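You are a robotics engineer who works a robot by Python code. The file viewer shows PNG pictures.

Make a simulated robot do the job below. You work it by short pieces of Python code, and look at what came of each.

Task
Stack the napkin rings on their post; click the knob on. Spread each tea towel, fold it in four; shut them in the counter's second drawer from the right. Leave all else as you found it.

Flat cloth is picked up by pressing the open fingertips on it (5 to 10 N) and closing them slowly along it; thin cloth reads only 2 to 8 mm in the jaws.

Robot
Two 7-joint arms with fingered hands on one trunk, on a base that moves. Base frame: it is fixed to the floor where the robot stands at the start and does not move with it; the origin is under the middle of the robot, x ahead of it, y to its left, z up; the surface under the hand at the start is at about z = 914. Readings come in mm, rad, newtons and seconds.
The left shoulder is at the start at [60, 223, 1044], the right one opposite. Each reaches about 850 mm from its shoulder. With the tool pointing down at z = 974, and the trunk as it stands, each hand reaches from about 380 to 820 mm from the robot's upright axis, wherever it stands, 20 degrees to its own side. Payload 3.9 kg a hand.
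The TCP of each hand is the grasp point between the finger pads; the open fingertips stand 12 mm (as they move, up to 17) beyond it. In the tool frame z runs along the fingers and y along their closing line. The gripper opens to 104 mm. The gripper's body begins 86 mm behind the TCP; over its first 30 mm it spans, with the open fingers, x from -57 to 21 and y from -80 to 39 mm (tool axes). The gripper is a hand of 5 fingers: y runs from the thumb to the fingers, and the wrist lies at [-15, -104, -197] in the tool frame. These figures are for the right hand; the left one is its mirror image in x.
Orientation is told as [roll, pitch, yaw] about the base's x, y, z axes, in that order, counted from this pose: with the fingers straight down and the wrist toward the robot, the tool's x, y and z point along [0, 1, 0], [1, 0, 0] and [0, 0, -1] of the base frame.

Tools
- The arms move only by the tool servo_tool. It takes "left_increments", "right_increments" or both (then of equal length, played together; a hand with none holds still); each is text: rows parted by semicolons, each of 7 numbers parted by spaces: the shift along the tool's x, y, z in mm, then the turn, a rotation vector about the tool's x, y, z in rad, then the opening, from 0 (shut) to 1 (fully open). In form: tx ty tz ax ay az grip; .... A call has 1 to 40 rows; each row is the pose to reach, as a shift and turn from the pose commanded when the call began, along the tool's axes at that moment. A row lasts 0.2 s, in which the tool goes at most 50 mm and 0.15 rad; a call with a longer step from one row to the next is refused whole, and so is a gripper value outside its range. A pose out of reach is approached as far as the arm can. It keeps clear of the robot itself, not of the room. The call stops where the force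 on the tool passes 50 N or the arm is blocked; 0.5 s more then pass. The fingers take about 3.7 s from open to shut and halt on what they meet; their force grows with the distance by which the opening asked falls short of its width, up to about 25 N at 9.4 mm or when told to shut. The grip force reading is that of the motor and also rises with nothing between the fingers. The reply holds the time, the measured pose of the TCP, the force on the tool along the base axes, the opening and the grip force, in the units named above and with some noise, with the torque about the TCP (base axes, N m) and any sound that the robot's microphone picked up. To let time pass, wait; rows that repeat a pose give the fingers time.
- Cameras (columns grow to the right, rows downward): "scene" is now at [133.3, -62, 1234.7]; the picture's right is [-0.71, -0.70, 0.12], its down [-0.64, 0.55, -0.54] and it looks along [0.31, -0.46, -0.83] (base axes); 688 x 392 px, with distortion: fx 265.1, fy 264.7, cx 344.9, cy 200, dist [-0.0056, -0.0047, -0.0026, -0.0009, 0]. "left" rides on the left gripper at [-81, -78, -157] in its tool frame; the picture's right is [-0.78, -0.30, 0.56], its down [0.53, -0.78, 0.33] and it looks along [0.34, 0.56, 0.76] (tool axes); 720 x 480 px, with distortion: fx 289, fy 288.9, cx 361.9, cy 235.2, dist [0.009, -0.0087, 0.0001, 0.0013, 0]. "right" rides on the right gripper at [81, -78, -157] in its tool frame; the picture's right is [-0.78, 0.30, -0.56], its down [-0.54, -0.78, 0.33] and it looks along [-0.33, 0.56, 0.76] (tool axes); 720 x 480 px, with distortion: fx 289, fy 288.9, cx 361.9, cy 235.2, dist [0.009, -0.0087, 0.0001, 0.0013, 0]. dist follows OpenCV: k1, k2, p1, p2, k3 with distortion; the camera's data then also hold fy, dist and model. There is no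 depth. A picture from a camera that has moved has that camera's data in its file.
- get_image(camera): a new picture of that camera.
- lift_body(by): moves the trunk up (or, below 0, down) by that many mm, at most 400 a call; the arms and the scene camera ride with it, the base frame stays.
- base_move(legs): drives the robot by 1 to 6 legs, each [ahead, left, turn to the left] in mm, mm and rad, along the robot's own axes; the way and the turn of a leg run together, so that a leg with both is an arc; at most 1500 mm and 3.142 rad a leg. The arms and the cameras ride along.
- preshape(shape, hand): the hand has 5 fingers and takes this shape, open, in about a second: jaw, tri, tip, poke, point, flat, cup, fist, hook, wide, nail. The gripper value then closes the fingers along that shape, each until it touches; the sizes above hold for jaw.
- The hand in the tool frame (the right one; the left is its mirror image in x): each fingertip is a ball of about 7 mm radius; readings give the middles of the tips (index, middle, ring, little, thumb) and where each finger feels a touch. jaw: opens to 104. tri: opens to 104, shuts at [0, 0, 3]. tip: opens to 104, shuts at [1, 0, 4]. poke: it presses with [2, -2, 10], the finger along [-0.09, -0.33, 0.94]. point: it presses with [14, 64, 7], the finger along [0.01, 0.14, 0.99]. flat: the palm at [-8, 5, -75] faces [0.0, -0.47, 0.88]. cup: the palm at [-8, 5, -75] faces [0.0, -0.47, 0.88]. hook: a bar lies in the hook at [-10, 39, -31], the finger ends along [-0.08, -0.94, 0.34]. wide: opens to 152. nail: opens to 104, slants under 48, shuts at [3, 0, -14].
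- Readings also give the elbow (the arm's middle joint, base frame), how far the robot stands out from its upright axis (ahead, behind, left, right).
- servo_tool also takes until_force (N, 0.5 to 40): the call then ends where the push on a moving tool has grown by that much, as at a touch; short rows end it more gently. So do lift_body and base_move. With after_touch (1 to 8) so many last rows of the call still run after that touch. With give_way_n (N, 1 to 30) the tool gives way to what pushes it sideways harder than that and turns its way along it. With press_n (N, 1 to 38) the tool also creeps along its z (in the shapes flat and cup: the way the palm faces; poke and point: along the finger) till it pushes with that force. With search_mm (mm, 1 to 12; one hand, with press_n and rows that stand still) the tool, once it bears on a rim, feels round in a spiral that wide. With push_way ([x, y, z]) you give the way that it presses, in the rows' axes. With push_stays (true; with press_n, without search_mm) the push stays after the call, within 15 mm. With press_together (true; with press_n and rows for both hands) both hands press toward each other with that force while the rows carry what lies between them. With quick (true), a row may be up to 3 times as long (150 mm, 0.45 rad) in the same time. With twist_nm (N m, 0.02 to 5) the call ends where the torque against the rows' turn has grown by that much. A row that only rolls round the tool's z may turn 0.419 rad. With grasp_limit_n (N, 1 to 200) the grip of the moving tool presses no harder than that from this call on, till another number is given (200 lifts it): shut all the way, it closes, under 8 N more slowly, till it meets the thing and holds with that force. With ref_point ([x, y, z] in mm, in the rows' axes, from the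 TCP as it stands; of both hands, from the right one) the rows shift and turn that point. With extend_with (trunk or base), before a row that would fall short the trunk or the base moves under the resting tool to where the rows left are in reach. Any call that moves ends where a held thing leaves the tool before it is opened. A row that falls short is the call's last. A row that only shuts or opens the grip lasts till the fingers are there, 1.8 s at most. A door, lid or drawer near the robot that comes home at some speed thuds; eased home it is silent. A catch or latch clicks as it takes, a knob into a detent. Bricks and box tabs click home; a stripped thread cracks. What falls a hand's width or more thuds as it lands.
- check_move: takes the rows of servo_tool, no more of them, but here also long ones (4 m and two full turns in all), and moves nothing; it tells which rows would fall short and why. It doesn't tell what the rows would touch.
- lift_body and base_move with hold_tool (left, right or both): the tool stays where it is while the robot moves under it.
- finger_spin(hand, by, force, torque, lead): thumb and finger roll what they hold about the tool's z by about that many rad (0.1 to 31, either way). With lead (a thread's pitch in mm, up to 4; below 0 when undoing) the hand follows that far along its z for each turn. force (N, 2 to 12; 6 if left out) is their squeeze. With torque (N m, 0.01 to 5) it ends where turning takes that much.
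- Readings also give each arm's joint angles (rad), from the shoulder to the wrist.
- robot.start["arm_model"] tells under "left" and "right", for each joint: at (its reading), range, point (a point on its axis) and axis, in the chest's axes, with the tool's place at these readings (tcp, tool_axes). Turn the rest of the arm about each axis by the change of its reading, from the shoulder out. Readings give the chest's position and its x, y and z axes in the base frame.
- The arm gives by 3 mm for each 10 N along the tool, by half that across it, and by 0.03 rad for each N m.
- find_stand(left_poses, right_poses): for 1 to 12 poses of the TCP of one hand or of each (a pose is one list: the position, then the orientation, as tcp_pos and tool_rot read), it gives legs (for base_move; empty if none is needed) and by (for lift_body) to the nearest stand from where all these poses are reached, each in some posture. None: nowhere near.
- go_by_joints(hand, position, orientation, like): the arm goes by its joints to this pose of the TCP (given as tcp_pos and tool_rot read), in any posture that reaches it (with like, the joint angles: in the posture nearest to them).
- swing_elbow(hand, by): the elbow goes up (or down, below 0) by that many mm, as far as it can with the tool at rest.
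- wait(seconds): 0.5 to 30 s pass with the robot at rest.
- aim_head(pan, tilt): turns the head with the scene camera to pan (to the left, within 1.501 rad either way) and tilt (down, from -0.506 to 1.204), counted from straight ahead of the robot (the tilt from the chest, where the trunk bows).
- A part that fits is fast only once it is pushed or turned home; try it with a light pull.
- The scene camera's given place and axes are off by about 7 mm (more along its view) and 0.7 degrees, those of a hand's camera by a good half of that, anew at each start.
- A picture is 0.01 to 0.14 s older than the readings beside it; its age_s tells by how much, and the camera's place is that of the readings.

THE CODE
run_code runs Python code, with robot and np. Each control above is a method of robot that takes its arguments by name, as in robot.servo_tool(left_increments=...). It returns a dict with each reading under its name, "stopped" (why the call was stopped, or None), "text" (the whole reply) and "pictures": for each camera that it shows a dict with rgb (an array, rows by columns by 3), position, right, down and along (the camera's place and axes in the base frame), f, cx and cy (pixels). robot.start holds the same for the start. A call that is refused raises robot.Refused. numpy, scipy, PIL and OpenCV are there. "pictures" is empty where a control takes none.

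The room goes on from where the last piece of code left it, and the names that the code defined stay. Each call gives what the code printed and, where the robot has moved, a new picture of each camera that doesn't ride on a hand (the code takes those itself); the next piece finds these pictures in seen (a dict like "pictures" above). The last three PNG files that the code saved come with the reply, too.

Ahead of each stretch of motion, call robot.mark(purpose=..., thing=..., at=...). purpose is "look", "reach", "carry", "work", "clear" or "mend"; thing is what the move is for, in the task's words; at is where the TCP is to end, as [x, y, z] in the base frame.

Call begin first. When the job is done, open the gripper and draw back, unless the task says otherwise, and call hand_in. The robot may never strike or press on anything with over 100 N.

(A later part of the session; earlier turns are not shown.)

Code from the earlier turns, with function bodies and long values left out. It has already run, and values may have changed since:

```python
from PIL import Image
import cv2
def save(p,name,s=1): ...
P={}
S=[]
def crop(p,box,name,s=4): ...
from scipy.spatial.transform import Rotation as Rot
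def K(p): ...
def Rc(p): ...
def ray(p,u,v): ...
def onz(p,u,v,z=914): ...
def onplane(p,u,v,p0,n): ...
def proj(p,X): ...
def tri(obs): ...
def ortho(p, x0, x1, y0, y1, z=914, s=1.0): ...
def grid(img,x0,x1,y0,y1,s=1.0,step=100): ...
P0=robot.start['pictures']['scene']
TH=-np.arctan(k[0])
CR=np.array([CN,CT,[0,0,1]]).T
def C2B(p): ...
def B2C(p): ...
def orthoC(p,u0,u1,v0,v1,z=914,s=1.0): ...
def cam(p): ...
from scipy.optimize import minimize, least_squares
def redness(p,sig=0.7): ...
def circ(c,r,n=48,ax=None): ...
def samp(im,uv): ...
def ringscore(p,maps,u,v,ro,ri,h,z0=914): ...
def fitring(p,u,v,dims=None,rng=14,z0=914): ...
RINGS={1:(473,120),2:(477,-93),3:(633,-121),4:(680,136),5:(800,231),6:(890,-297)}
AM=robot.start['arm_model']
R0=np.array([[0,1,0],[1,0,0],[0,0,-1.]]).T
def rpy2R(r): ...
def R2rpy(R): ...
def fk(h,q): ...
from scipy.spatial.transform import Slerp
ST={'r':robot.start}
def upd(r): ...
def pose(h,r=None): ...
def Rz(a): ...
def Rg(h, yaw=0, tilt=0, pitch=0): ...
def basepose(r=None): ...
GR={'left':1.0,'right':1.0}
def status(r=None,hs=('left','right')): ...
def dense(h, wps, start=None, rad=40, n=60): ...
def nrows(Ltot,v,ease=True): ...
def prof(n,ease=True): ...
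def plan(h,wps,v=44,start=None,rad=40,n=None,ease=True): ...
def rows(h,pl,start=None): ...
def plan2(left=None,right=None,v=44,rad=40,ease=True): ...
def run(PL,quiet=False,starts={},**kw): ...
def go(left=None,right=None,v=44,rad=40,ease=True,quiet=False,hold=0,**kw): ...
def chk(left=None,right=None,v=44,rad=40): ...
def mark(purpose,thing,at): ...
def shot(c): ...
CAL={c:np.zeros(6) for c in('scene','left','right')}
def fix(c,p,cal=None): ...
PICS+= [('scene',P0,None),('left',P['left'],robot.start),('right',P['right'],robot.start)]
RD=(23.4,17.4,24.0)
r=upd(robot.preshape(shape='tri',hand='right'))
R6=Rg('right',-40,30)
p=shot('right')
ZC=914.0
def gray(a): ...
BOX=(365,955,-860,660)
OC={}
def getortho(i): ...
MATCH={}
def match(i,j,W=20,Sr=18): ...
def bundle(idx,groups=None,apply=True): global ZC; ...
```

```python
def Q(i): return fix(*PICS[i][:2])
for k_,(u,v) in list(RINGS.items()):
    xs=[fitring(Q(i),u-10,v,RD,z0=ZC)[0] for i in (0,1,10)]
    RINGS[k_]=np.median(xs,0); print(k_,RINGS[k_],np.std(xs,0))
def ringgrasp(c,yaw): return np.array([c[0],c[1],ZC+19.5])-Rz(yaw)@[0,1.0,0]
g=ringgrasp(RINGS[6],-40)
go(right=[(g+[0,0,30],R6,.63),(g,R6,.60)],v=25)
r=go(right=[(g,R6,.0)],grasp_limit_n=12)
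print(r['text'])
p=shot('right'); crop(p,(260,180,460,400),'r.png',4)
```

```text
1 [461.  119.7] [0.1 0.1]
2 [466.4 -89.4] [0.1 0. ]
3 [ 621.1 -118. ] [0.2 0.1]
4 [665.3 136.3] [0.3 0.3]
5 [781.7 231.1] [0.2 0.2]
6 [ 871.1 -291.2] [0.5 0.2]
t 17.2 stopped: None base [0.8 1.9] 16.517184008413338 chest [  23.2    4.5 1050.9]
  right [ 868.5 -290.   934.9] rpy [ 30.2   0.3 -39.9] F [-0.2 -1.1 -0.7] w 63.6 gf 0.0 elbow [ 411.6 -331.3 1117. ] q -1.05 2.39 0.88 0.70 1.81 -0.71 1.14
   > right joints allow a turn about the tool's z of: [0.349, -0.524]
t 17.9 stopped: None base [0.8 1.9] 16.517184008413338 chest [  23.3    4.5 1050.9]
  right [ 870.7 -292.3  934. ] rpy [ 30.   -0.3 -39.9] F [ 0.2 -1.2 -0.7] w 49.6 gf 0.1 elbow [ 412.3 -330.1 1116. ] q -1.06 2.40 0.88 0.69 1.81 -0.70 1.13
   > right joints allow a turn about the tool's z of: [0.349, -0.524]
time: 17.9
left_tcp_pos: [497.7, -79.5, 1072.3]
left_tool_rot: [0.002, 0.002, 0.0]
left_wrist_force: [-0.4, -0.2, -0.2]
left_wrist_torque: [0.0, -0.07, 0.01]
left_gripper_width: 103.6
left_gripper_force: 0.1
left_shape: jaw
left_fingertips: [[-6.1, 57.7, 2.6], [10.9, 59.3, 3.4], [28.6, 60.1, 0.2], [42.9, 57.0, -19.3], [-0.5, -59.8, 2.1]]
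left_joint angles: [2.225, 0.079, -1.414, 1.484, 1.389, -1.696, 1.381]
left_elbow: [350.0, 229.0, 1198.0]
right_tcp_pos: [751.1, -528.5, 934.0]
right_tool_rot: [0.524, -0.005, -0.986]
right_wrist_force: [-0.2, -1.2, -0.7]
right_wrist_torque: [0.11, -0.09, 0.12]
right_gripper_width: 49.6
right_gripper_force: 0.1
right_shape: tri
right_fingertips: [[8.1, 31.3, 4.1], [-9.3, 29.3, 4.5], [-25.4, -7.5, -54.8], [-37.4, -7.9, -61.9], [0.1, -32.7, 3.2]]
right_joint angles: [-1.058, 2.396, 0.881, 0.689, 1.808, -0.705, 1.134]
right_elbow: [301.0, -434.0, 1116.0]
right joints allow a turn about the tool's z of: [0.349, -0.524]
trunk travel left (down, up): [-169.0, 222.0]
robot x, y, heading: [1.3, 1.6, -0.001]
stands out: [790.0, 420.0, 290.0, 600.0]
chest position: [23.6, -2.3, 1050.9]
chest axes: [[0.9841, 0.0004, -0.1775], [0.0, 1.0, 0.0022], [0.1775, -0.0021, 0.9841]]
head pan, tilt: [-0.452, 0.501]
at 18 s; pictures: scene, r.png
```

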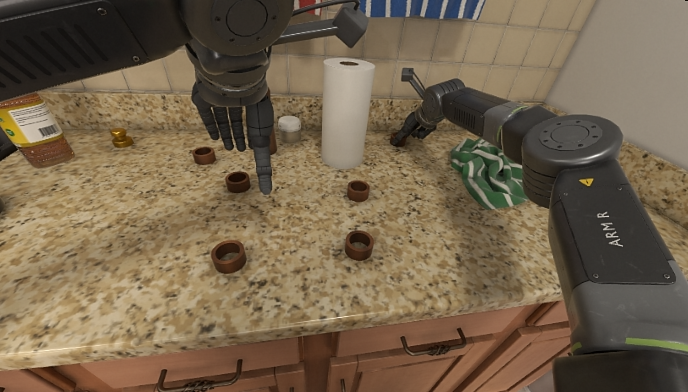

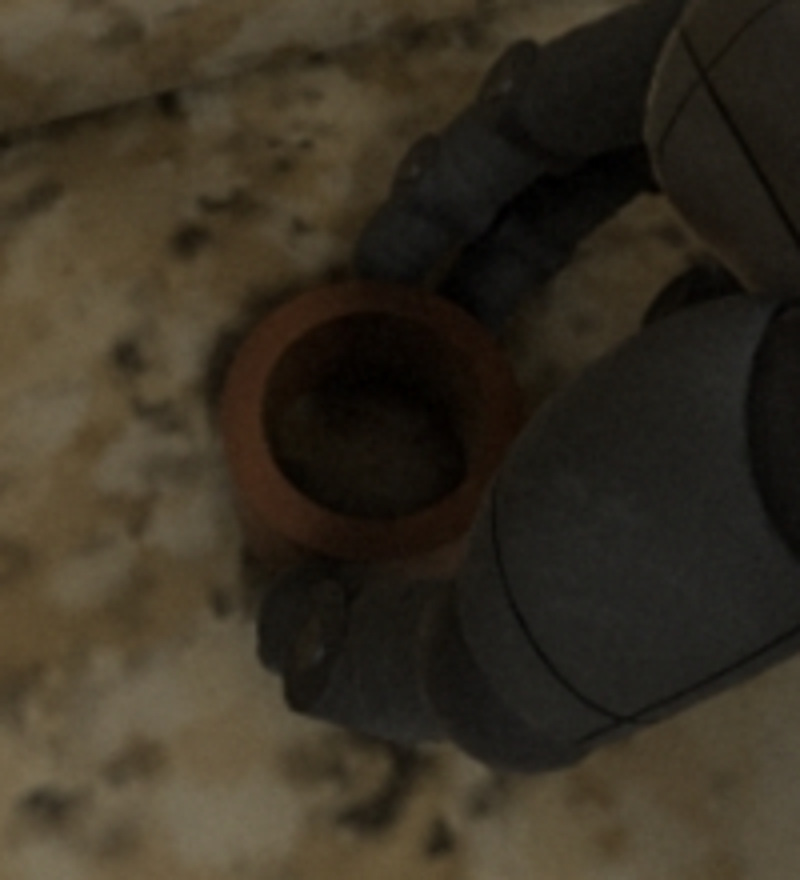

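```python
def grip(n=1,quiet=False,left=None,right=None,**kw):
    a={}
    for h,g in(('left',left),('right',right)):
        if g is not None: a[h+'_increments']='; '.join(['0 0 0 0 0 0 %.3f'%g]*n); GR[h]=g
    r=upd(robot.servo_tool(**a,**kw))
    if not quiet: status(r,tuple(k[:-11] for k in a))
    return r
r=grip(right=0,grasp_limit_n=12); print(r['right_fingertips'])
# post and knob from the calibrated scene pictures
q=Q(1)
def overlay(p,curves,box,name,s=6):
    im=np.array(Image.fromarray(p['rgb']).crop(box).resize(((box[2]-box[0])*s,(box[3]-box[1])*s),Image.BICUBIC))
    for c in curves:
        uv=(proj(p,c)-box[:2]+.5)*s
        for a in uv: cv2.circle(im,(int(a[0]),int(a[1])),1,(0,255,255),-1)
    Image.fromarray(im).save(name)
def fitcirc(p,pts,z,c0,r0):
    X=np.array([onz(p,u,v,z) for u,v in pts])[:,:2]
    r=least_squares(lambda x:np.linalg.norm(X-x[:2],axis=1)-x[2],[*c0,r0]); return r.x,np.abs(r.fun).max()
pts=[(140+a/7-.5,100+b/7-.5) for a,b in[(110,462),(160,505),(250,517),(350,500),(440,455),(472,405),(440,355),(380,342),(170,385)]]
for z in(14,18,22): print(z,fitcirc(q,pts,ZC+z,(600,590),55))
print('front foot',onz(q,140+255/7-.5,100+552/7-.5,ZC),'post foot',onz(q,140+255/7-.5,100+438/7-.5,ZC+18),onz(q,140+335/7-.5,100+412/7-.5,ZC+18))
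print('knob foot',onz(q,140+1020/7-.5,100+217/7-.5,ZC), 'top',tri([(q,140+1012/7-.5,100+115/7-.5),(Q(7),210+28.5-.5,140+29.5-.5)]))
```

```text
t 18.9 stopped: None base [0.8 1.9] 16.517184008413338 chest [  23.3    4.5 1050.9]
  right [ 870.7 -292.1  933.9] rpy [ 30.   -0.3 -39.9] F [ 0.  -1.1 -0.5] w 39.2 gf 11.9 elbow [ 413.3 -329.8 1116. ] q -1.06 2.40 0.88 0.69 1.81 -0.70 1.14
   > right_touch: [[7.3, 22.4, 3.2], [-8.2, 21.1, 4.2], -, -, [0.0, -25.0, 3.1]]
   > right joints allow a turn about the tool's z of: [0.349, -0.524]
[[8.9, 26.0, 3.5], [-8.4, 25.9, 4.9], [-25.3, -6.8, -59.2], [-35.7, -8.0, -65.0], [-0.6, -30.3, 2.8]]
14 (array([597.3, 594.8,  60.6]), np.float64(5.283231108836283))
18 (array([592.1, 588.3,  59.9]), np.float64(5.2203768148746335))
22 (array([587. , 581.7,  59.2]), np.float64(5.157550639842967))
front foot [542.8 569.6 914.1] post foot [580.1 595.2 932.1] [602.5 581.3 932.1]
knob foot [851.2 442.  914.1] top (array([866.2, 446.3, 951.4]), [2.4, 2.4])
at 19 s; pictures: scene
```

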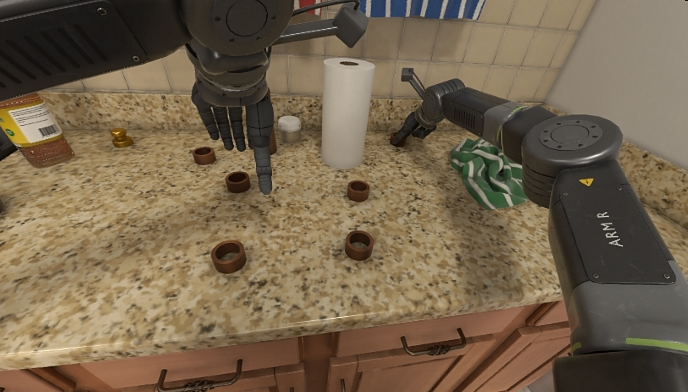

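```python
def RB(x,y,z):  # robot frame -> counter frame
    b,a=basepose(); return Rz(a)@[x,y,z]+[b[0],b[1],0]
a=basepose()[1]
Wr=[((860,-290,1000),),((640,-270,1070),Rg('right',-20,30)),(RB(480,40,1140),Rg('right',a-5,30))]
Wl=[(RB(450,160,1080),),(RB(360,330,1050),Rg('left',a-10,0))]
chk(left=Wl,right=Wr,rad=90)
```

```text
20 rows: right hand would fall short: row 18, 19, 20 (row 18: joint 2 at its end (1 is at the shoulder); short by 9.0 mm and 0.017 rad; the last pose is in reach with the trunk moved by -100.0 mm; with extend_with the robot looks for a place from which the rows are in reach)
left fingertips at the last pose, as now bent (base frame): [[417.0, 316.0, 1047.0], [421.0, 333.0, 1046.0], [425.0, 349.0, 1050.0], [424.0, 364.0, 1069.0], [302.0, 342.0, 1048.0]]
right fingertips at the last pose, as now bent (base frame): [[510.0, 49.0, 1142.0], [509.0, 34.0, 1133.0], [472.0, -8.0, 1179.0], [470.0, -21.0, 1179.0], [454.0, 46.0, 1138.0]]
at 19 s; pictures: scene
```

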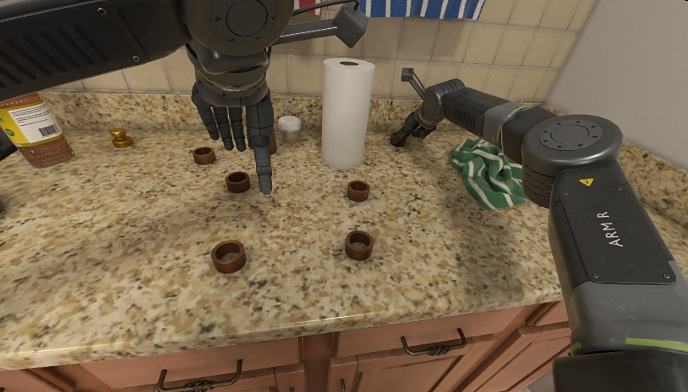

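```python
def virt(p,bnew,R=None):
    # the pose which, from where the base is now, equals p seen from the base pose bnew=(u,v,heading deg)
    b,a=basepose(); M=Rz(a-bnew[2]); q=M@(np.array(p,float)-[bnew[0],bnew[1],0])+[b[0],b[1],0]
    return q if R is None else (q,M@R)
def chkpl(PL,starts={},tips=False):
    r=robot.check_move(**{h+'_increments':rows(h,pl,starts.get(h)) for h,pl in PL.items()})
    t=' | '.join(l for l in r['text'].split('\n') if tips or 'fingertips' not in l); return t
def chkw(h,wps):
    return chkpl({h:[(np.array(w[0],float),w[1],GR[h]) for w in wps]})
for bn in[(15,400,a),(15,450,a),(15,500,a)]:
  for yaw in(-20,0,15):
    W=[((860,-290,1000),R6),((640,-270,1070),Rg('right',-20,30)),virt((593,596,1125),bn,Rg('right',yaw,30)),virt((593,596,955),bn,Rg('right',yaw,30))]
    print(bn[:2],yaw,chkw('right',W)[:260])
```

```text
(15, 400) -20 right hand would fall short: row 3, 4 (row 3: the arm would meet the other arm; short by 132.0 mm and 0.0 rad; another posture of the arm reaches the last pose; with extend_with the robot looks for a place from which the rows are in reach)
(15, 400) 0 right hand would fall short: row 3, 4 (row 3: joint 2 at its end (1 is at the shoulder); short by 103.0 mm and 0.07 rad; the last pose is in reach with the trunk moved by 50.0 mm; with extend_with the robot looks for a place from which the rows are in reach)
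(15, 400) 15 right hand would fall short: row 3, 4 (row 3: joint 2 at its end (1 is at the shoulder); short by 88.0 mm and 0.105 rad; the last pose is in reach with the trunk moved by 50.0 mm; with extend_with the robot looks for a place from which the rows are in reach)
(15, 450) -20 right hand would fall short: row 3, 4 (row 3: the arm would meet the other arm; short by 85.0 mm and 0.0 rad; the last pose is in reach with the trunk moved by 50.0 mm; with extend_with the robot looks for a place from which the rows are in reach)
(15, 450) 0 right hand would fall short: row 3, 4 (row 3: joint 2 at its end (1 is at the shoulder); short by 50.0 mm and 0.035 rad; the last pose is in reach with the trunk moved by 50.0 mm; with extend_with the robot looks for a place from which the rows are in reach)
(15, 450) 15 right hand would fall short: row 3, 4 (row 3: joint 2 at its end (1 is at the shoulder); short by 34.0 mm and 0.052 rad; the last pose is in reach with the trunk moved by 50.0 mm; with extend_with the robot looks for a place from which the rows are in reach)
(15, 500) -20 right hand would fall short: row 3, 4 (row 3: the arm would meet the other arm; short by 37.0 mm and 0.0 rad; the last pose is in reach with the trunk moved by 100.0 mm; with extend_with the robot looks for a place from which the rows are in reach)
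(15, 500) 0 right hand would fall short: row 4 (row 4: the arm would meet the other arm; short by 77.0 mm and 0.0 rad; another posture of the arm reaches the last pose; with extend_with the robot looks for a place from which the rows are in reach)
(15, 500) 15 every row is in reach
at 19 s; pictures: scene
```

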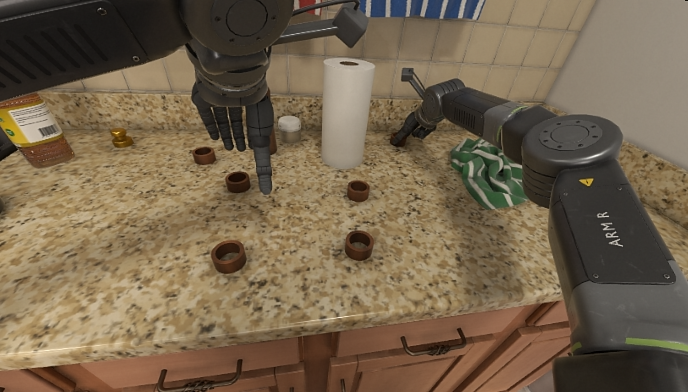

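```python
def chest(r=None):
    r=r or ST['r']; Cx=CR.T@np.array(r['chest axes']).T; U,_,Vt=np.linalg.svd(Cx); return B2C(r['chest position']),U@Vt
def fkw(h,q,ch=None):
    c,Cx=ch or chest(); p,R,pts,ax=fk(h,q); return Cx@p+c,Cx@R,pts@Cx.T+c,ax@Cx.T
def ik(h,p,R,q0,ch=None,it=60,qpref=None):
    rg=np.array(AM[h]['range']); q=np.array(q0,float); mid=rg.mean(1) if qpref is None else np.array(qpref)
    for k_ in range(it):
        x,Rr,pts,ax=fkw(h,q,ch)
        e=np.r_[(p-x)/300,Rot.from_matrix(R@Rr.T).as_rotvec()]
        J=np.r_[np.cross(ax,x-pts).T/300,ax.T]
        Jp=J.T@np.linalg.inv(J@J.T+1e-3*np.eye(6)); t=(q-mid)/(rg[:,1]-rg[:,0])*2
        dq=Jp@e+((np.eye(7)-Jp@J)@(-.25*t**3-.02*t) if k_<it-8 else 0)
        q=np.clip(q+dq/max(1,np.abs(dq).max()/.3),rg[:,0]+.01,rg[:,1]-.01)
    x,Rr,pts,ax=fkw(h,q,ch)
    return q,np.linalg.norm(p-x)+300*Rot.from_matrix(R@Rr.T).magnitude(),pts
def qs(q): return ' '.join('%.2f'%x for x in q)
B1={'right':[1.8,0.5,-1.2,1.2,-1.4,1.5,-1.2],'left':[2.0,0.3,-1.4,1.3,1.4,-1.5,1.3]}
bn=(15,400,a)
for nm,p_,yaw in[('post hi',(593,596,1125),10),('post lo',(593,596,955),10),('R3',(621,-118,934),-55),('R2',(466,-89,934),-55),('R5',(782,231,934),-30),('R1',(461,120,934),-40)]:
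    pp,RR=virt(p_,bn,Rg('right',yaw,30))
    for q0 in([1.8,0.5,-1.2,1.2,1.4,-1.5,1.0],[1.8,0.5,1.2,1.2,1.4,-1.5,1.0],[-1,2.3,1,1,1.8,-1,1]):
        q,e,pts=ik('right',pp,RR,q0); print(nm,qs(q),round(e,1),'elbow',pts[3])
Lp=(RB(360,330,1050),Rg('left',a-10,0),1.)
for via in[(480,-330,1000),(450,-250,1000),(430,-200,1000),(420,-330,1000),(400,-150,1000),(480,-330,1100),(400,-250,1100)]:
  for vy in(-60,-30,10):
    W=[((860,-290,1000),R6),(via,Rg('right',vy,30)),virt((593,596,1125),bn,Rg('right',10,30)),virt((593,596,955),bn,Rg('right',10,30))]
    print(via,vy,chkpl({'right':[(np.array(w[0],float),w[1],0) for w in W],'left':[(RB(450,160,1080),pose('left')[1],1),Lp,Lp,Lp]})[:120])
```

```text
post hi 1.98 0.29 -1.11 1.34 1.22 -1.46 1.32 0.0 elbow [ 440.5 -180.1 1125.9]
post hi 1.97 0.28 -1.10 1.34 1.21 -1.46 1.32 0.0 elbow [ 440.8 -179.3 1124.5]
post hi -0.74 2.56 1.35 1.41 1.71 -1.02 1.41 180.3 elbow [ 388.7 -288.9 1213.3]
post lo 1.59 0.37 -1.11 1.62 0.92 -1.33 1.43 0.0 elbow [ 448.3 -206.5 1003. ]
post lo 1.56 0.36 -1.08 1.62 0.90 -1.36 1.42 0.0 elbow [ 447.5 -203.5  996.4]
post lo -0.99 2.56 1.25 1.65 1.28 -0.83 1.74 131.9 elbow [ 422.4 -279.3 1150. ]
R3 1.13 1.88 -0.98 1.68 1.26 -0.86 1.47 0.0 elbow [ 153.3 -517.5 1103.1]
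R3 0.03 1.15 0.81 1.68 0.83 -1.45 1.11 0.0 elbow [ 206.6 -489.7  924.3]
R3 0.02 1.16 0.81 1.68 0.84 -1.45 1.11 0.0 elbow [ 205.3 -490.8  926.3]
R2 1.52 2.33 -1.31 2.18 1.26 -0.89 1.48 0.0 elbow [  -1.2 -495.1 1098.1]
R2 -0.35 0.85 1.38 2.18 0.96 -1.70 1.08 0.0 elbow [ 102.  -472.1  868.3]
R2 -0.35 0.85 1.38 2.18 0.96 -1.70 1.08 0.0 elbow [ 101.9 -472.1  868.3]
R5 1.38 0.89 -0.81 1.43 0.81 -1.31 1.34 0.0 elbow [ 392.5 -371.5  979.7]
R5 1.25 0.78 -0.54 1.43 0.67 -1.41 1.23 0.0 elbow [ 397.  -346.5  944.9]
R5 -0.74 2.30 0.68 1.43 1.40 -0.68 1.71 0.0 elbow [ 372.4 -367.9 1170.6]
R1 1.36 2.08 -1.02 2.50 1.11 -1.11 1.94 78.3 elbow [  82.1 -515.3 1108.7]
R1 -0.29 1.07 1.03 2.50 1.04 -1.75 1.61 63.9 elbow [ 155.4 -495.   913.1]
R1 -0.29 1.07 1.03 2.50 1.04 -1.75 1.61 63.9 elbow [ 155.3 -495.   913.1]
(480, -330, 1000) -60 right hand would fall short: row 3, 4 (row 3: joint 2 at its end (1 is at the shoulder); short by 91.0 mm and 0.209 rad;
(480, -330, 1000) -30 right hand would fall short: row 3, 4 (row 3: joint 2 at its end (1 is at the shoulder); short by 84.0 mm and 0.105 rad;
(480, -330, 1000) 10 right hand would fall short: row 3, 4 (row 3: joint 2 at its end (1 is at the shoulder); short by 78.0 mm and 0.0 rad; t
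(450, -250, 1000) -60 right hand would fall short: row 2, 3, 4 (row 2: joint 4 at its end (1 is at the shoulder); short by 21.0 mm and 0.017 r
(450, -250, 1000) -30 right hand would fall short: row 3, 4 (row 3: joint 2 at its end (1 is at the shoulder); short by 85.0 mm and 0.122 rad;
(450, -250, 1000) 10 right hand would fall short: row 3, 4 (row 3: joint 2 at its end (1 is at the shoulder); short by 78.0 mm and 0.0 rad; t
(430, -200, 1000) -60 right hand would fall short: row 2, 3, 4 (row 2: joint 4 at its end (1 is at the shoulder); short by 42.0 mm and 0.035 r
(430, -200, 1000) -30 right hand would fall short: row 2, 3 (row 2: joint 4 at its end (1 is at the shoulder); short by 34.0 mm and 0.017 rad;
(430, -200, 1000) 10 right hand would fall short: row 3, 4 (row 3: joint 2 at its end (1 is at the shoulder); short by 79.0 mm and 0.0 rad; t
(420, -330, 1000) -60 right hand would fall short: row 2, 3, 4 (row 2: joint 4, 6 at its end (1 is at the shoulder); short by 26.0 mm and 0.01
(420, -330, 1000) -30 right hand would fall short: row 3, 4 (row 3: joint 2 at its end (1 is at the shoulder); short by 84.0 mm and 0.105 rad;
(420, -330, 1000) 10 right hand would fall short: row 3, 4 (row 3: joint 2 at its end (1 is at the shoulder); short by 78.0 mm and 0.0 rad; t
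(400, -150, 1000) -60 right hand would fall short: row 2, 3, 4 (row 2: joint 4 at its end (1 is at the shoulder); short by 67.0 mm and 0.052 r
(400, -150, 1000) -30 right hand would fall short: row 2, 3, 4 (row 2: joint 4 at its end (1 is at the shoulder); short by 73.0 mm and 0.017 r
(400, -150, 1000) 10 right hand would fall short: row 3, 4 (row 3: joint 2 at its end (1 is at the shoulder); short by 80.0 mm and 0.0 rad; t
(480, -330, 1100) -60 right hand would fall short: row 3, 4 (row 3: joint 2 at its end (1 is at the shoulder); short by 95.0 mm and 0.209 rad;
(480, -330, 1100) -30 right hand would fall short: row 3, 4 (row 3: joint 2 at its end (1 is at the shoulder); short by 87.0 mm and 0.122 rad;
(480, -330, 1100) 10 right hand would fall short: row 3, 4 (row 3: joint 2 at its end (1 is at the shoulder); short by 81.0 mm and 0.0 rad; t
(400, -250, 1100) -60 right hand would fall short: row 3, 4 (row 3: joint 2 at its end (1 is at the shoulder); short by 100.0 mm and 0.262 rad
(400, -250, 1100) -30 right hand would fall short: row 3, 4 (row 3: joint 2 at its end (1 is at the shoulder); short by 89.0 mm and 0.122 rad;
(400, -250, 1100) 10 right hand would fall short: row 3, 4 (row 3: joint 2 at its end (1 is at the shoulder); short by 81.0 mm and 0.0 rad; t
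at 19 s; pictures: scene
```

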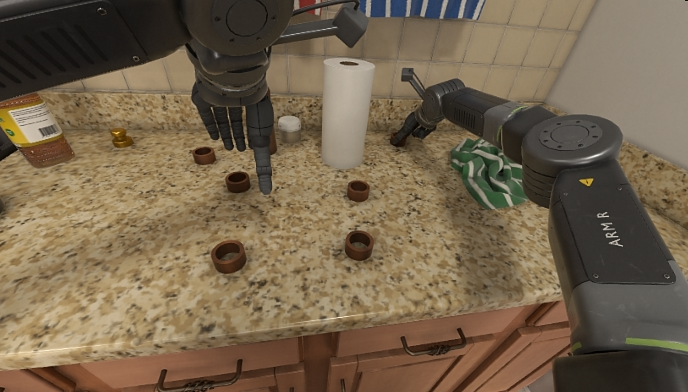

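```python
mark('carry','napkin ring',(593,596,1130))
Wr=[((862,-290,985),),((500,-290,1010),Rg('right',-15,30))]
Wl=[(RB(450,160,1075),),(RB(400,300,1020),Rg('left',a-10,0))]
print(chkpl(plan2(Wl,Wr,rad=90)))
go(left=Wl,right=Wr,rad=90)
r=upd(robot.lift_body(by=130)); status(); print(r['chest axes'],r['trunk travel left (down, up)'],r['stands out'])
```

```text
every row is in reach
t 22.4 stopped: None base [0.8 1.9] 16.517184008413338 chest [  20.     5.5 1051.3]
  left [ 298.2  403.1 1019.6] rpy [ 0.1 -0.3  6.7] F [ 0.3 -0.4 -0.4] w 103.6 gf 0.2 elbow [ -30.   556.6 1075. ] q 2.07 1.40 -1.24 2.23 1.60 -1.54 0.68
  right [ 499.7 -288.2 1010.7] rpy [ 29.9   0.2 -15.2] F [-0.3 -1.1 -0.7] w 38.8 gf 12.2 elbow [ 200.3 -504.8  964. ] q -0.10 1.27 1.02 2.17 1.43 -1.58 1.09
   > right_touch: [[6.8, 21.2, 3.8], [-8.0, 20.0, 4.2], -, -, [0.9, -25.2, 3.0]]
   > left joints allow a turn about the tool's z of: [3.316, -2.443]
   > right joints allow a turn about the tool's z of: [2.618, -2.094]
t 24.6 stopped: None base [0.8 1.9] 16.517184008413338 chest [ -19.6   -6.3 1184.6]
  left [ 298.6  403.5 1148.9] rpy [ 0.1 -0.3  6.7] F [-0.3  0.3 -0.3] w 103.6 gf 0.1 elbow [ -14.2  545.6 1173. ] q 1.40 1.23 -0.72 2.12 1.44 -1.66 0.63
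  right [ 500.6 -288.5 1139.7] rpy [ 30.    0.3 -15.1] F [-0.2 -1.1 -0.8] w 38.8 gf 11.9 elbow [ 201.8 -499.2 1090. ] q 0.18 1.23 0.57 2.09 1.31 -1.60 1.06
   > right_touch: [[7.1, 20.0, 3.3], [-8.5, 20.1, 3.9], -, -, [0.4, -26.7, 3.2]]
[[0.9995, 0.0001, -0.0323], [-0.0001, 1.0, 0.0004], [0.0323, -0.0004, 0.9995]] [-299.0, 92.0] [480.0, 370.0, 600.0, 610.0]
at 25 s; pictures: scene
```

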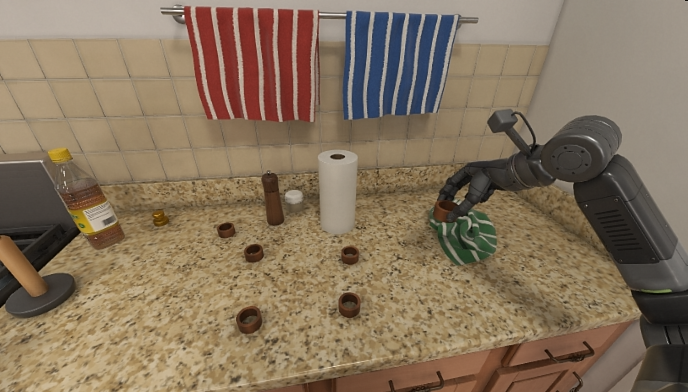

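```python
ps=shot('scene'); save(ps,'s.png',2)
for bn in[(40,400,16.5),(40,400,8),(40,380,0),(40,340,8)]:
    print(bn)
    W=[virt((593,596,1125),bn,Rg('right',5,30)),virt((593,596,955),bn,Rg('right',5,30))]
    print('  post',chkw('right',W)[:200])
    for k_,yaw in[(1,-35),(2,-60),(3,-60),(4,-40),(5,-35)]:
        W2=[W[0],virt((*RINGS[k_],1000),bn,Rg('right',yaw,30)),virt((*RINGS[k_],934),bn,Rg('right',yaw,30)),virt((*RINGS[k_],1000),bn,Rg('right',yaw,30)),W[0],W[1]]
        print('  ',k_,chkw('right',W2)[:200])
```

```text
(40, 400, 16.5)
  post every row is in reach
   1 right hand would fall short: row 2, 3, 4, 5 (row 2: joint 4 at its end (1 is at the shoulder); short by 135.0 mm and 0.175 rad; another posture of the arm reaches the last pose; with extend_with the r
   2 every row is in reach
   3 every row is in reach
   4 every row is in reach
   5 every row is in reach
(40, 400, 8)
  post every row is in reach
   1 every row is in reach
   2 every row is in reach
   3 every row is in reach
   4 every row is in reach
   5 every row is in reach
(40, 380, 0)
  post every row is in reach
   1 every row is in reach
   2 every row is in reach
   3 every row is in reach
   4 every row is in reach
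   5 every row is in reach
(40, 340, 8)
  post every row is in reach
   1 right hand would fall short: row 2, 3, 4 (row 2: joint 4 at its end (1 is at the shoulder); short by 35.0 mm and 0.052 rad; another posture of the arm reaches the last pose; with extend_with the robot
   2 every row is in reach
   3 every row is in reach
   4 every row is in reach
   5 every row is in reach
at 25 s; pictures: scene, s.png
```

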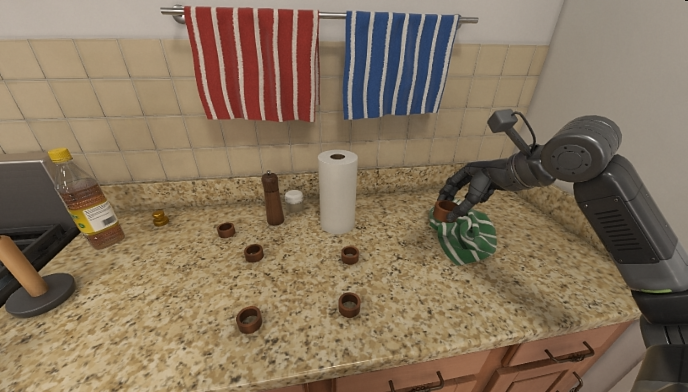

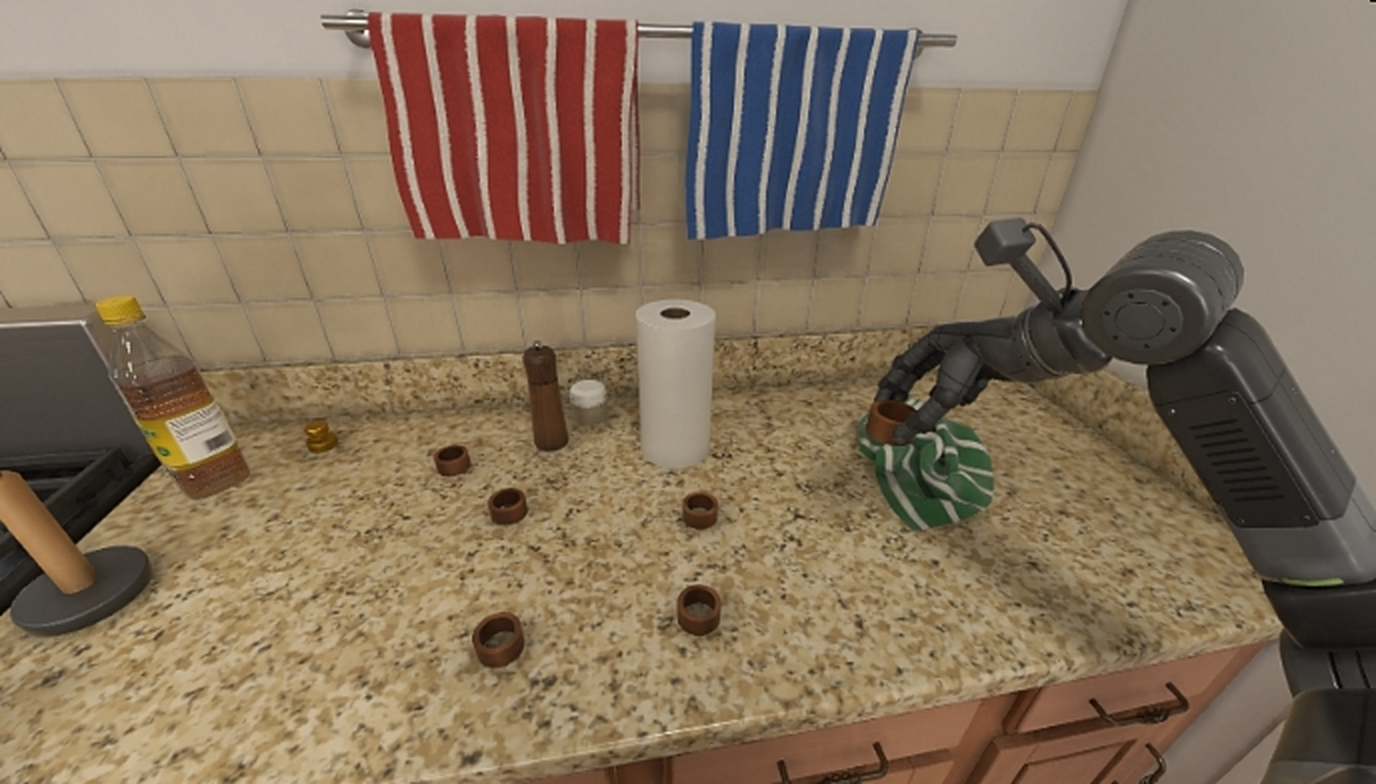

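```python
def leg(target):
    b,a=basepose(); th=np.radians(target[2]-a); d=(Rz(-a)@[target[0]-b[0],target[1]-b[1],0])[:2]
    V=np.eye(2) if abs(th)<1e-4 else np.array([[np.sin(th),-(1-np.cos(th))],[1-np.cos(th),np.sin(th)]])/th
    return [*[float(x) for x in np.linalg.solve(V,d)],float(th)]
def drive(target,**kw):
    r=upd(robot.base_move(legs=[leg(target)],**kw)); status(); return r
mark('carry','napkin ring',(593,596,1130))
drive((40,400,8))
upd(robot.aim_head(pan=0.0,tilt=0.7))
ps=shot('scene'); save(ps,'s.png',2); pl=shot('left'); save(pl,'l.png',2); pr=shot('right'); save(pr,'r.png',2)
```

```text
t 27.6 stopped: None base [ 43.7 388. ] 7.2352677272940005 chest [  24.2  389.6 1184.6]
  left [ 402.5  743.7 1150. ] rpy [-0.2 -0.2 -2.4] F [-0.  -0.3 -0.1] w 103.6 gf 0.0 elbow [ 117.6  933.3 1174. ] q 1.40 1.23 -0.72 2.12 1.45 -1.66 0.63
  right [ 492.4   28.9 1140.9] rpy [ 30.    0.2 -24.2] F [-0.6 -1.  -0.7] w 38.6 gf 11.9 elbow [ 164.6 -132.5 1090. ] q 0.18 1.23 0.57 2.09 1.31 -1.60 1.06
   > right_touch: [[7.0, 20.2, 4.1], [-8.0, 20.4, 3.6], -, -, [0.7, -26.4, 3.1]]
at 29 s; pictures: scene, s.png, l.png, r.png
```

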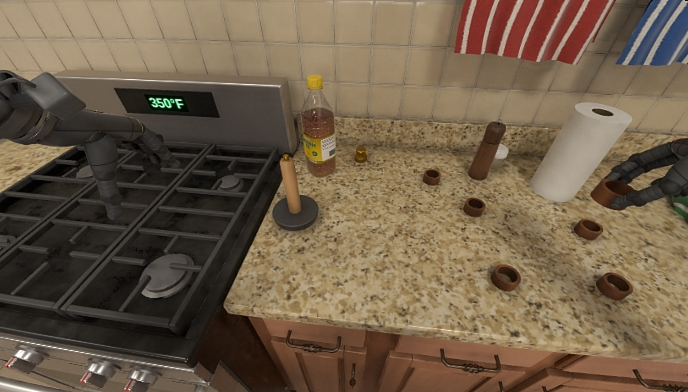

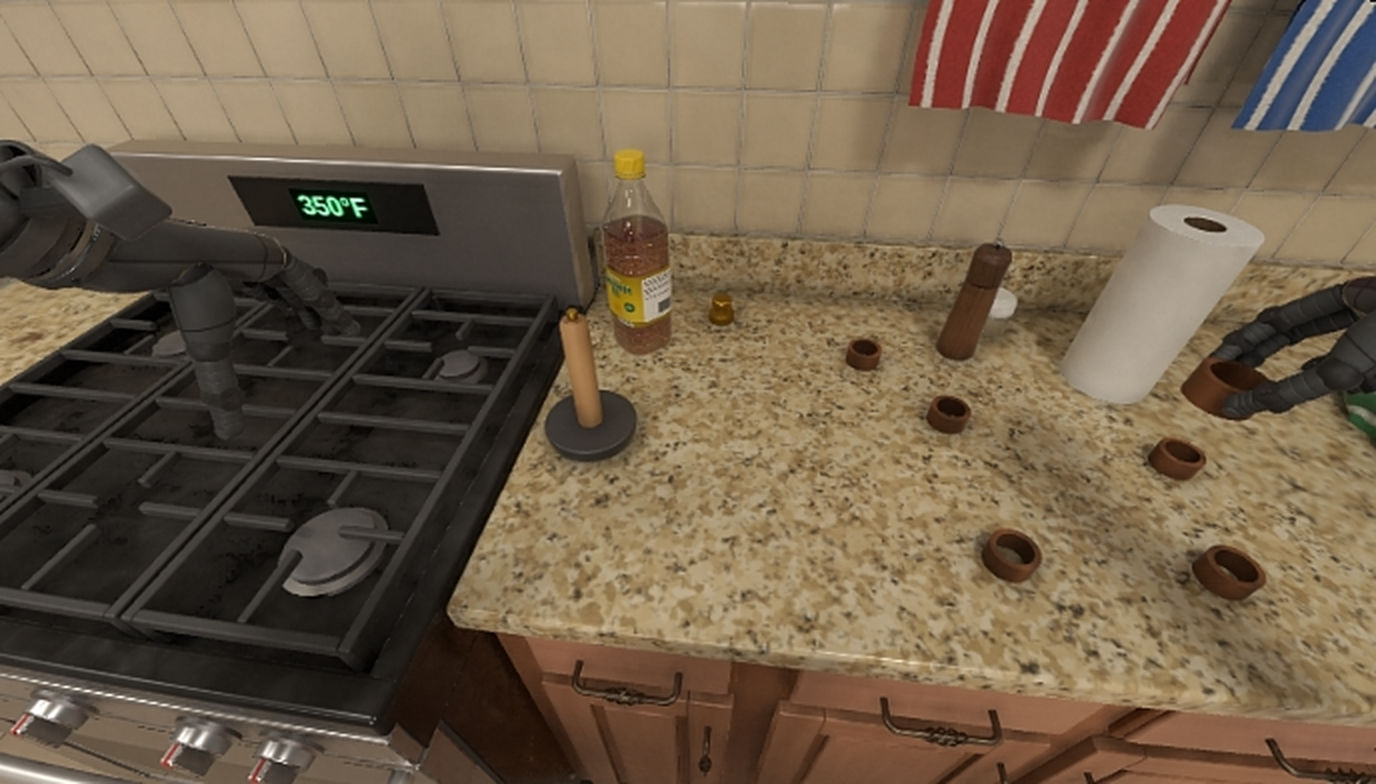

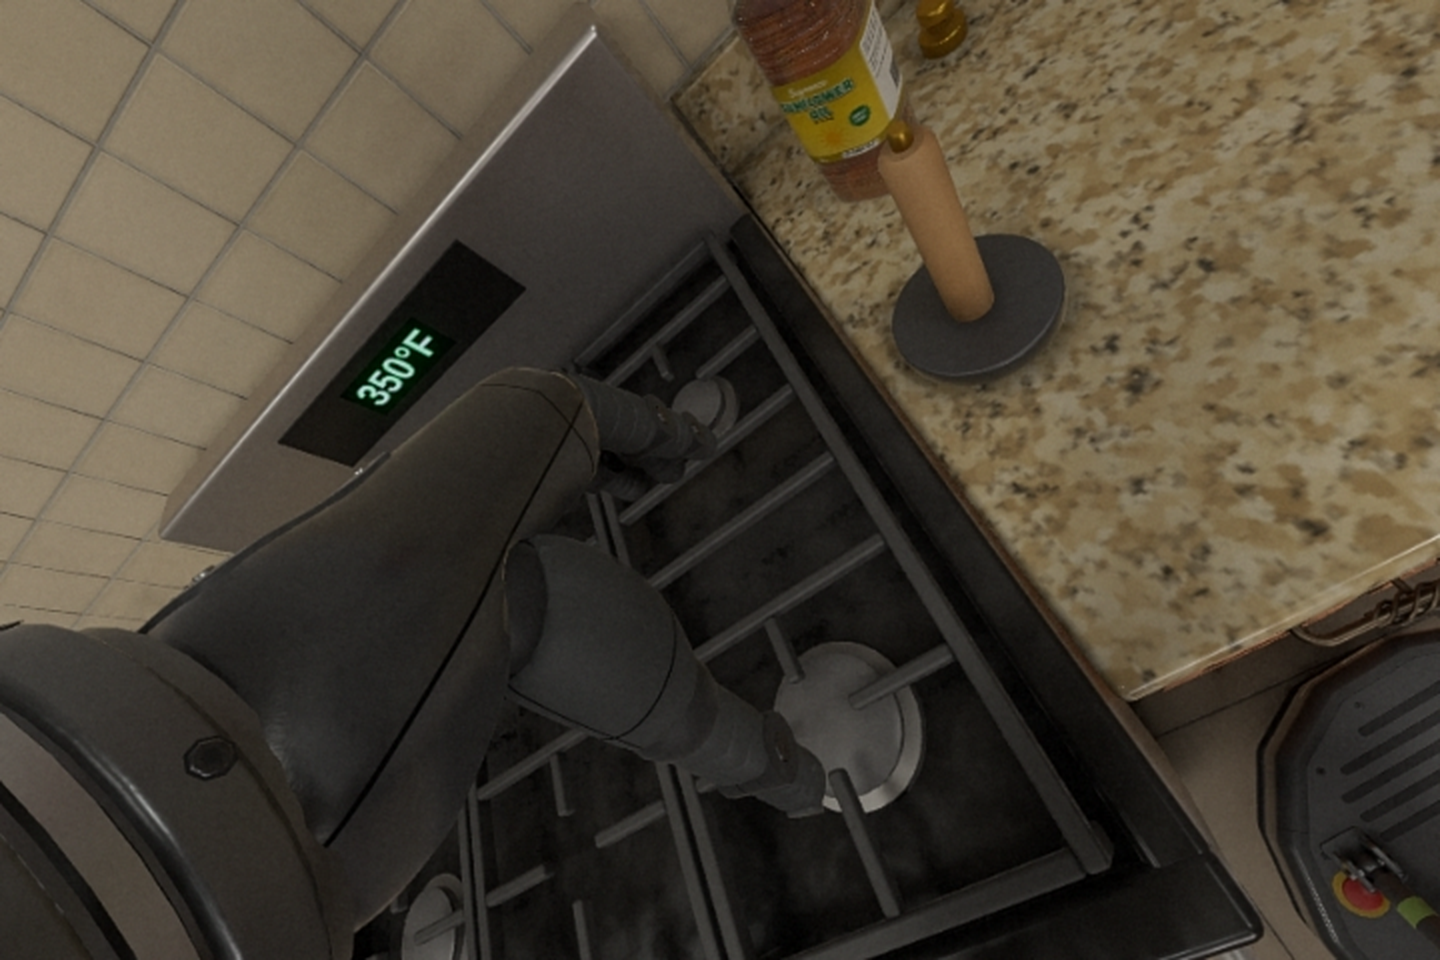

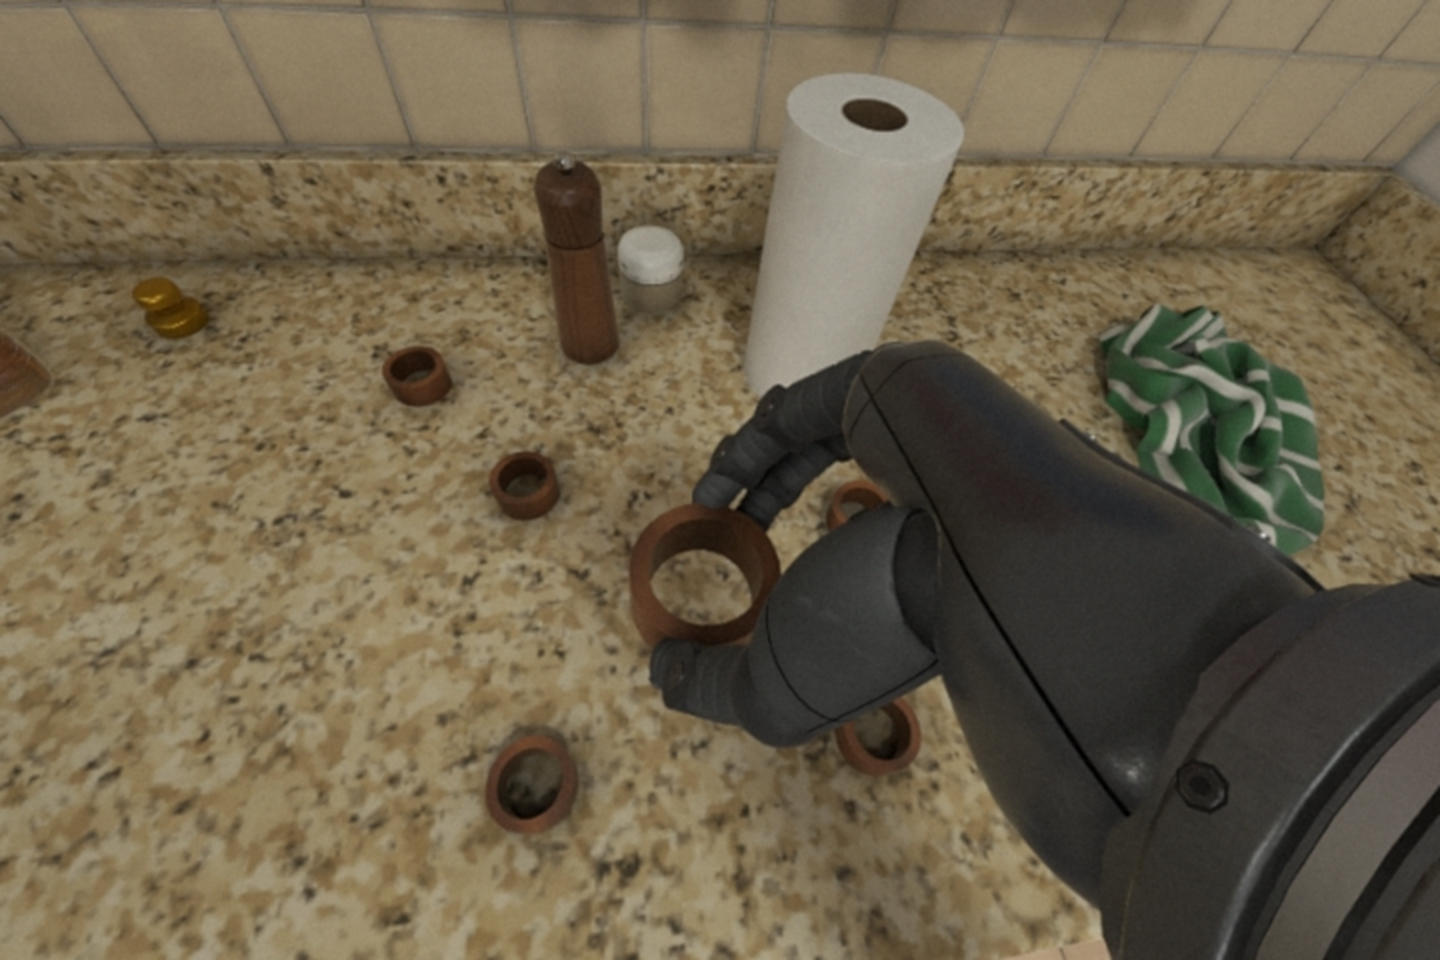

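```python
print([(i,c) for i,(c,_,_) in enumerate(PICS)])
x=bundle([0,1,2,5,6,7,8,9,10,12,13,14,15],groups={13:1,14:1,15:1})
crop(Q(14),(420,40,560,200),'c1.png',7)
crop(Q(13),(255,140,335,240),'c2.png',10)
crop(Q(15),(300,235,410,345),'c3.png',9)
```

```text
[(0, 'scene'), (1, 'scene'), (2, 'scene'), (3, 'scene'), (4, 'scene'), (5, 'scene'), (6, 'scene'), (7, 'left'), (8, 'right'), (9, 'right'), (10, 'scene'), (11, 'right'), (12, 'scene'), (13, 'scene'), (14, 'left'), (15, 'right')]
pairs 57 rms 0.5043637183162585 0.14439859836987382 z 913.7986287849865 0.9395919095585252
scene [ 0.3  2.3 -7.4 -9.  -1.4  0.2] +- [0.4 0.7 0.6 0.6 1.  0.8]
left [ 2.1 -3.2  0.9 -6.  -4.5 -1.1] +- [0.8 0.8 0.8 1.3 1.3 1.4]
right [ 3.1  2.7  4.8 -2.9 -3.8  6.1] +- [0.7 0.7 0.9 1.2 1.3 1.4]
groups [1] [[ 0.3 -0.9 -0.3]]
at 29 s; pictures: c1.png, c2.png, c3.png
```

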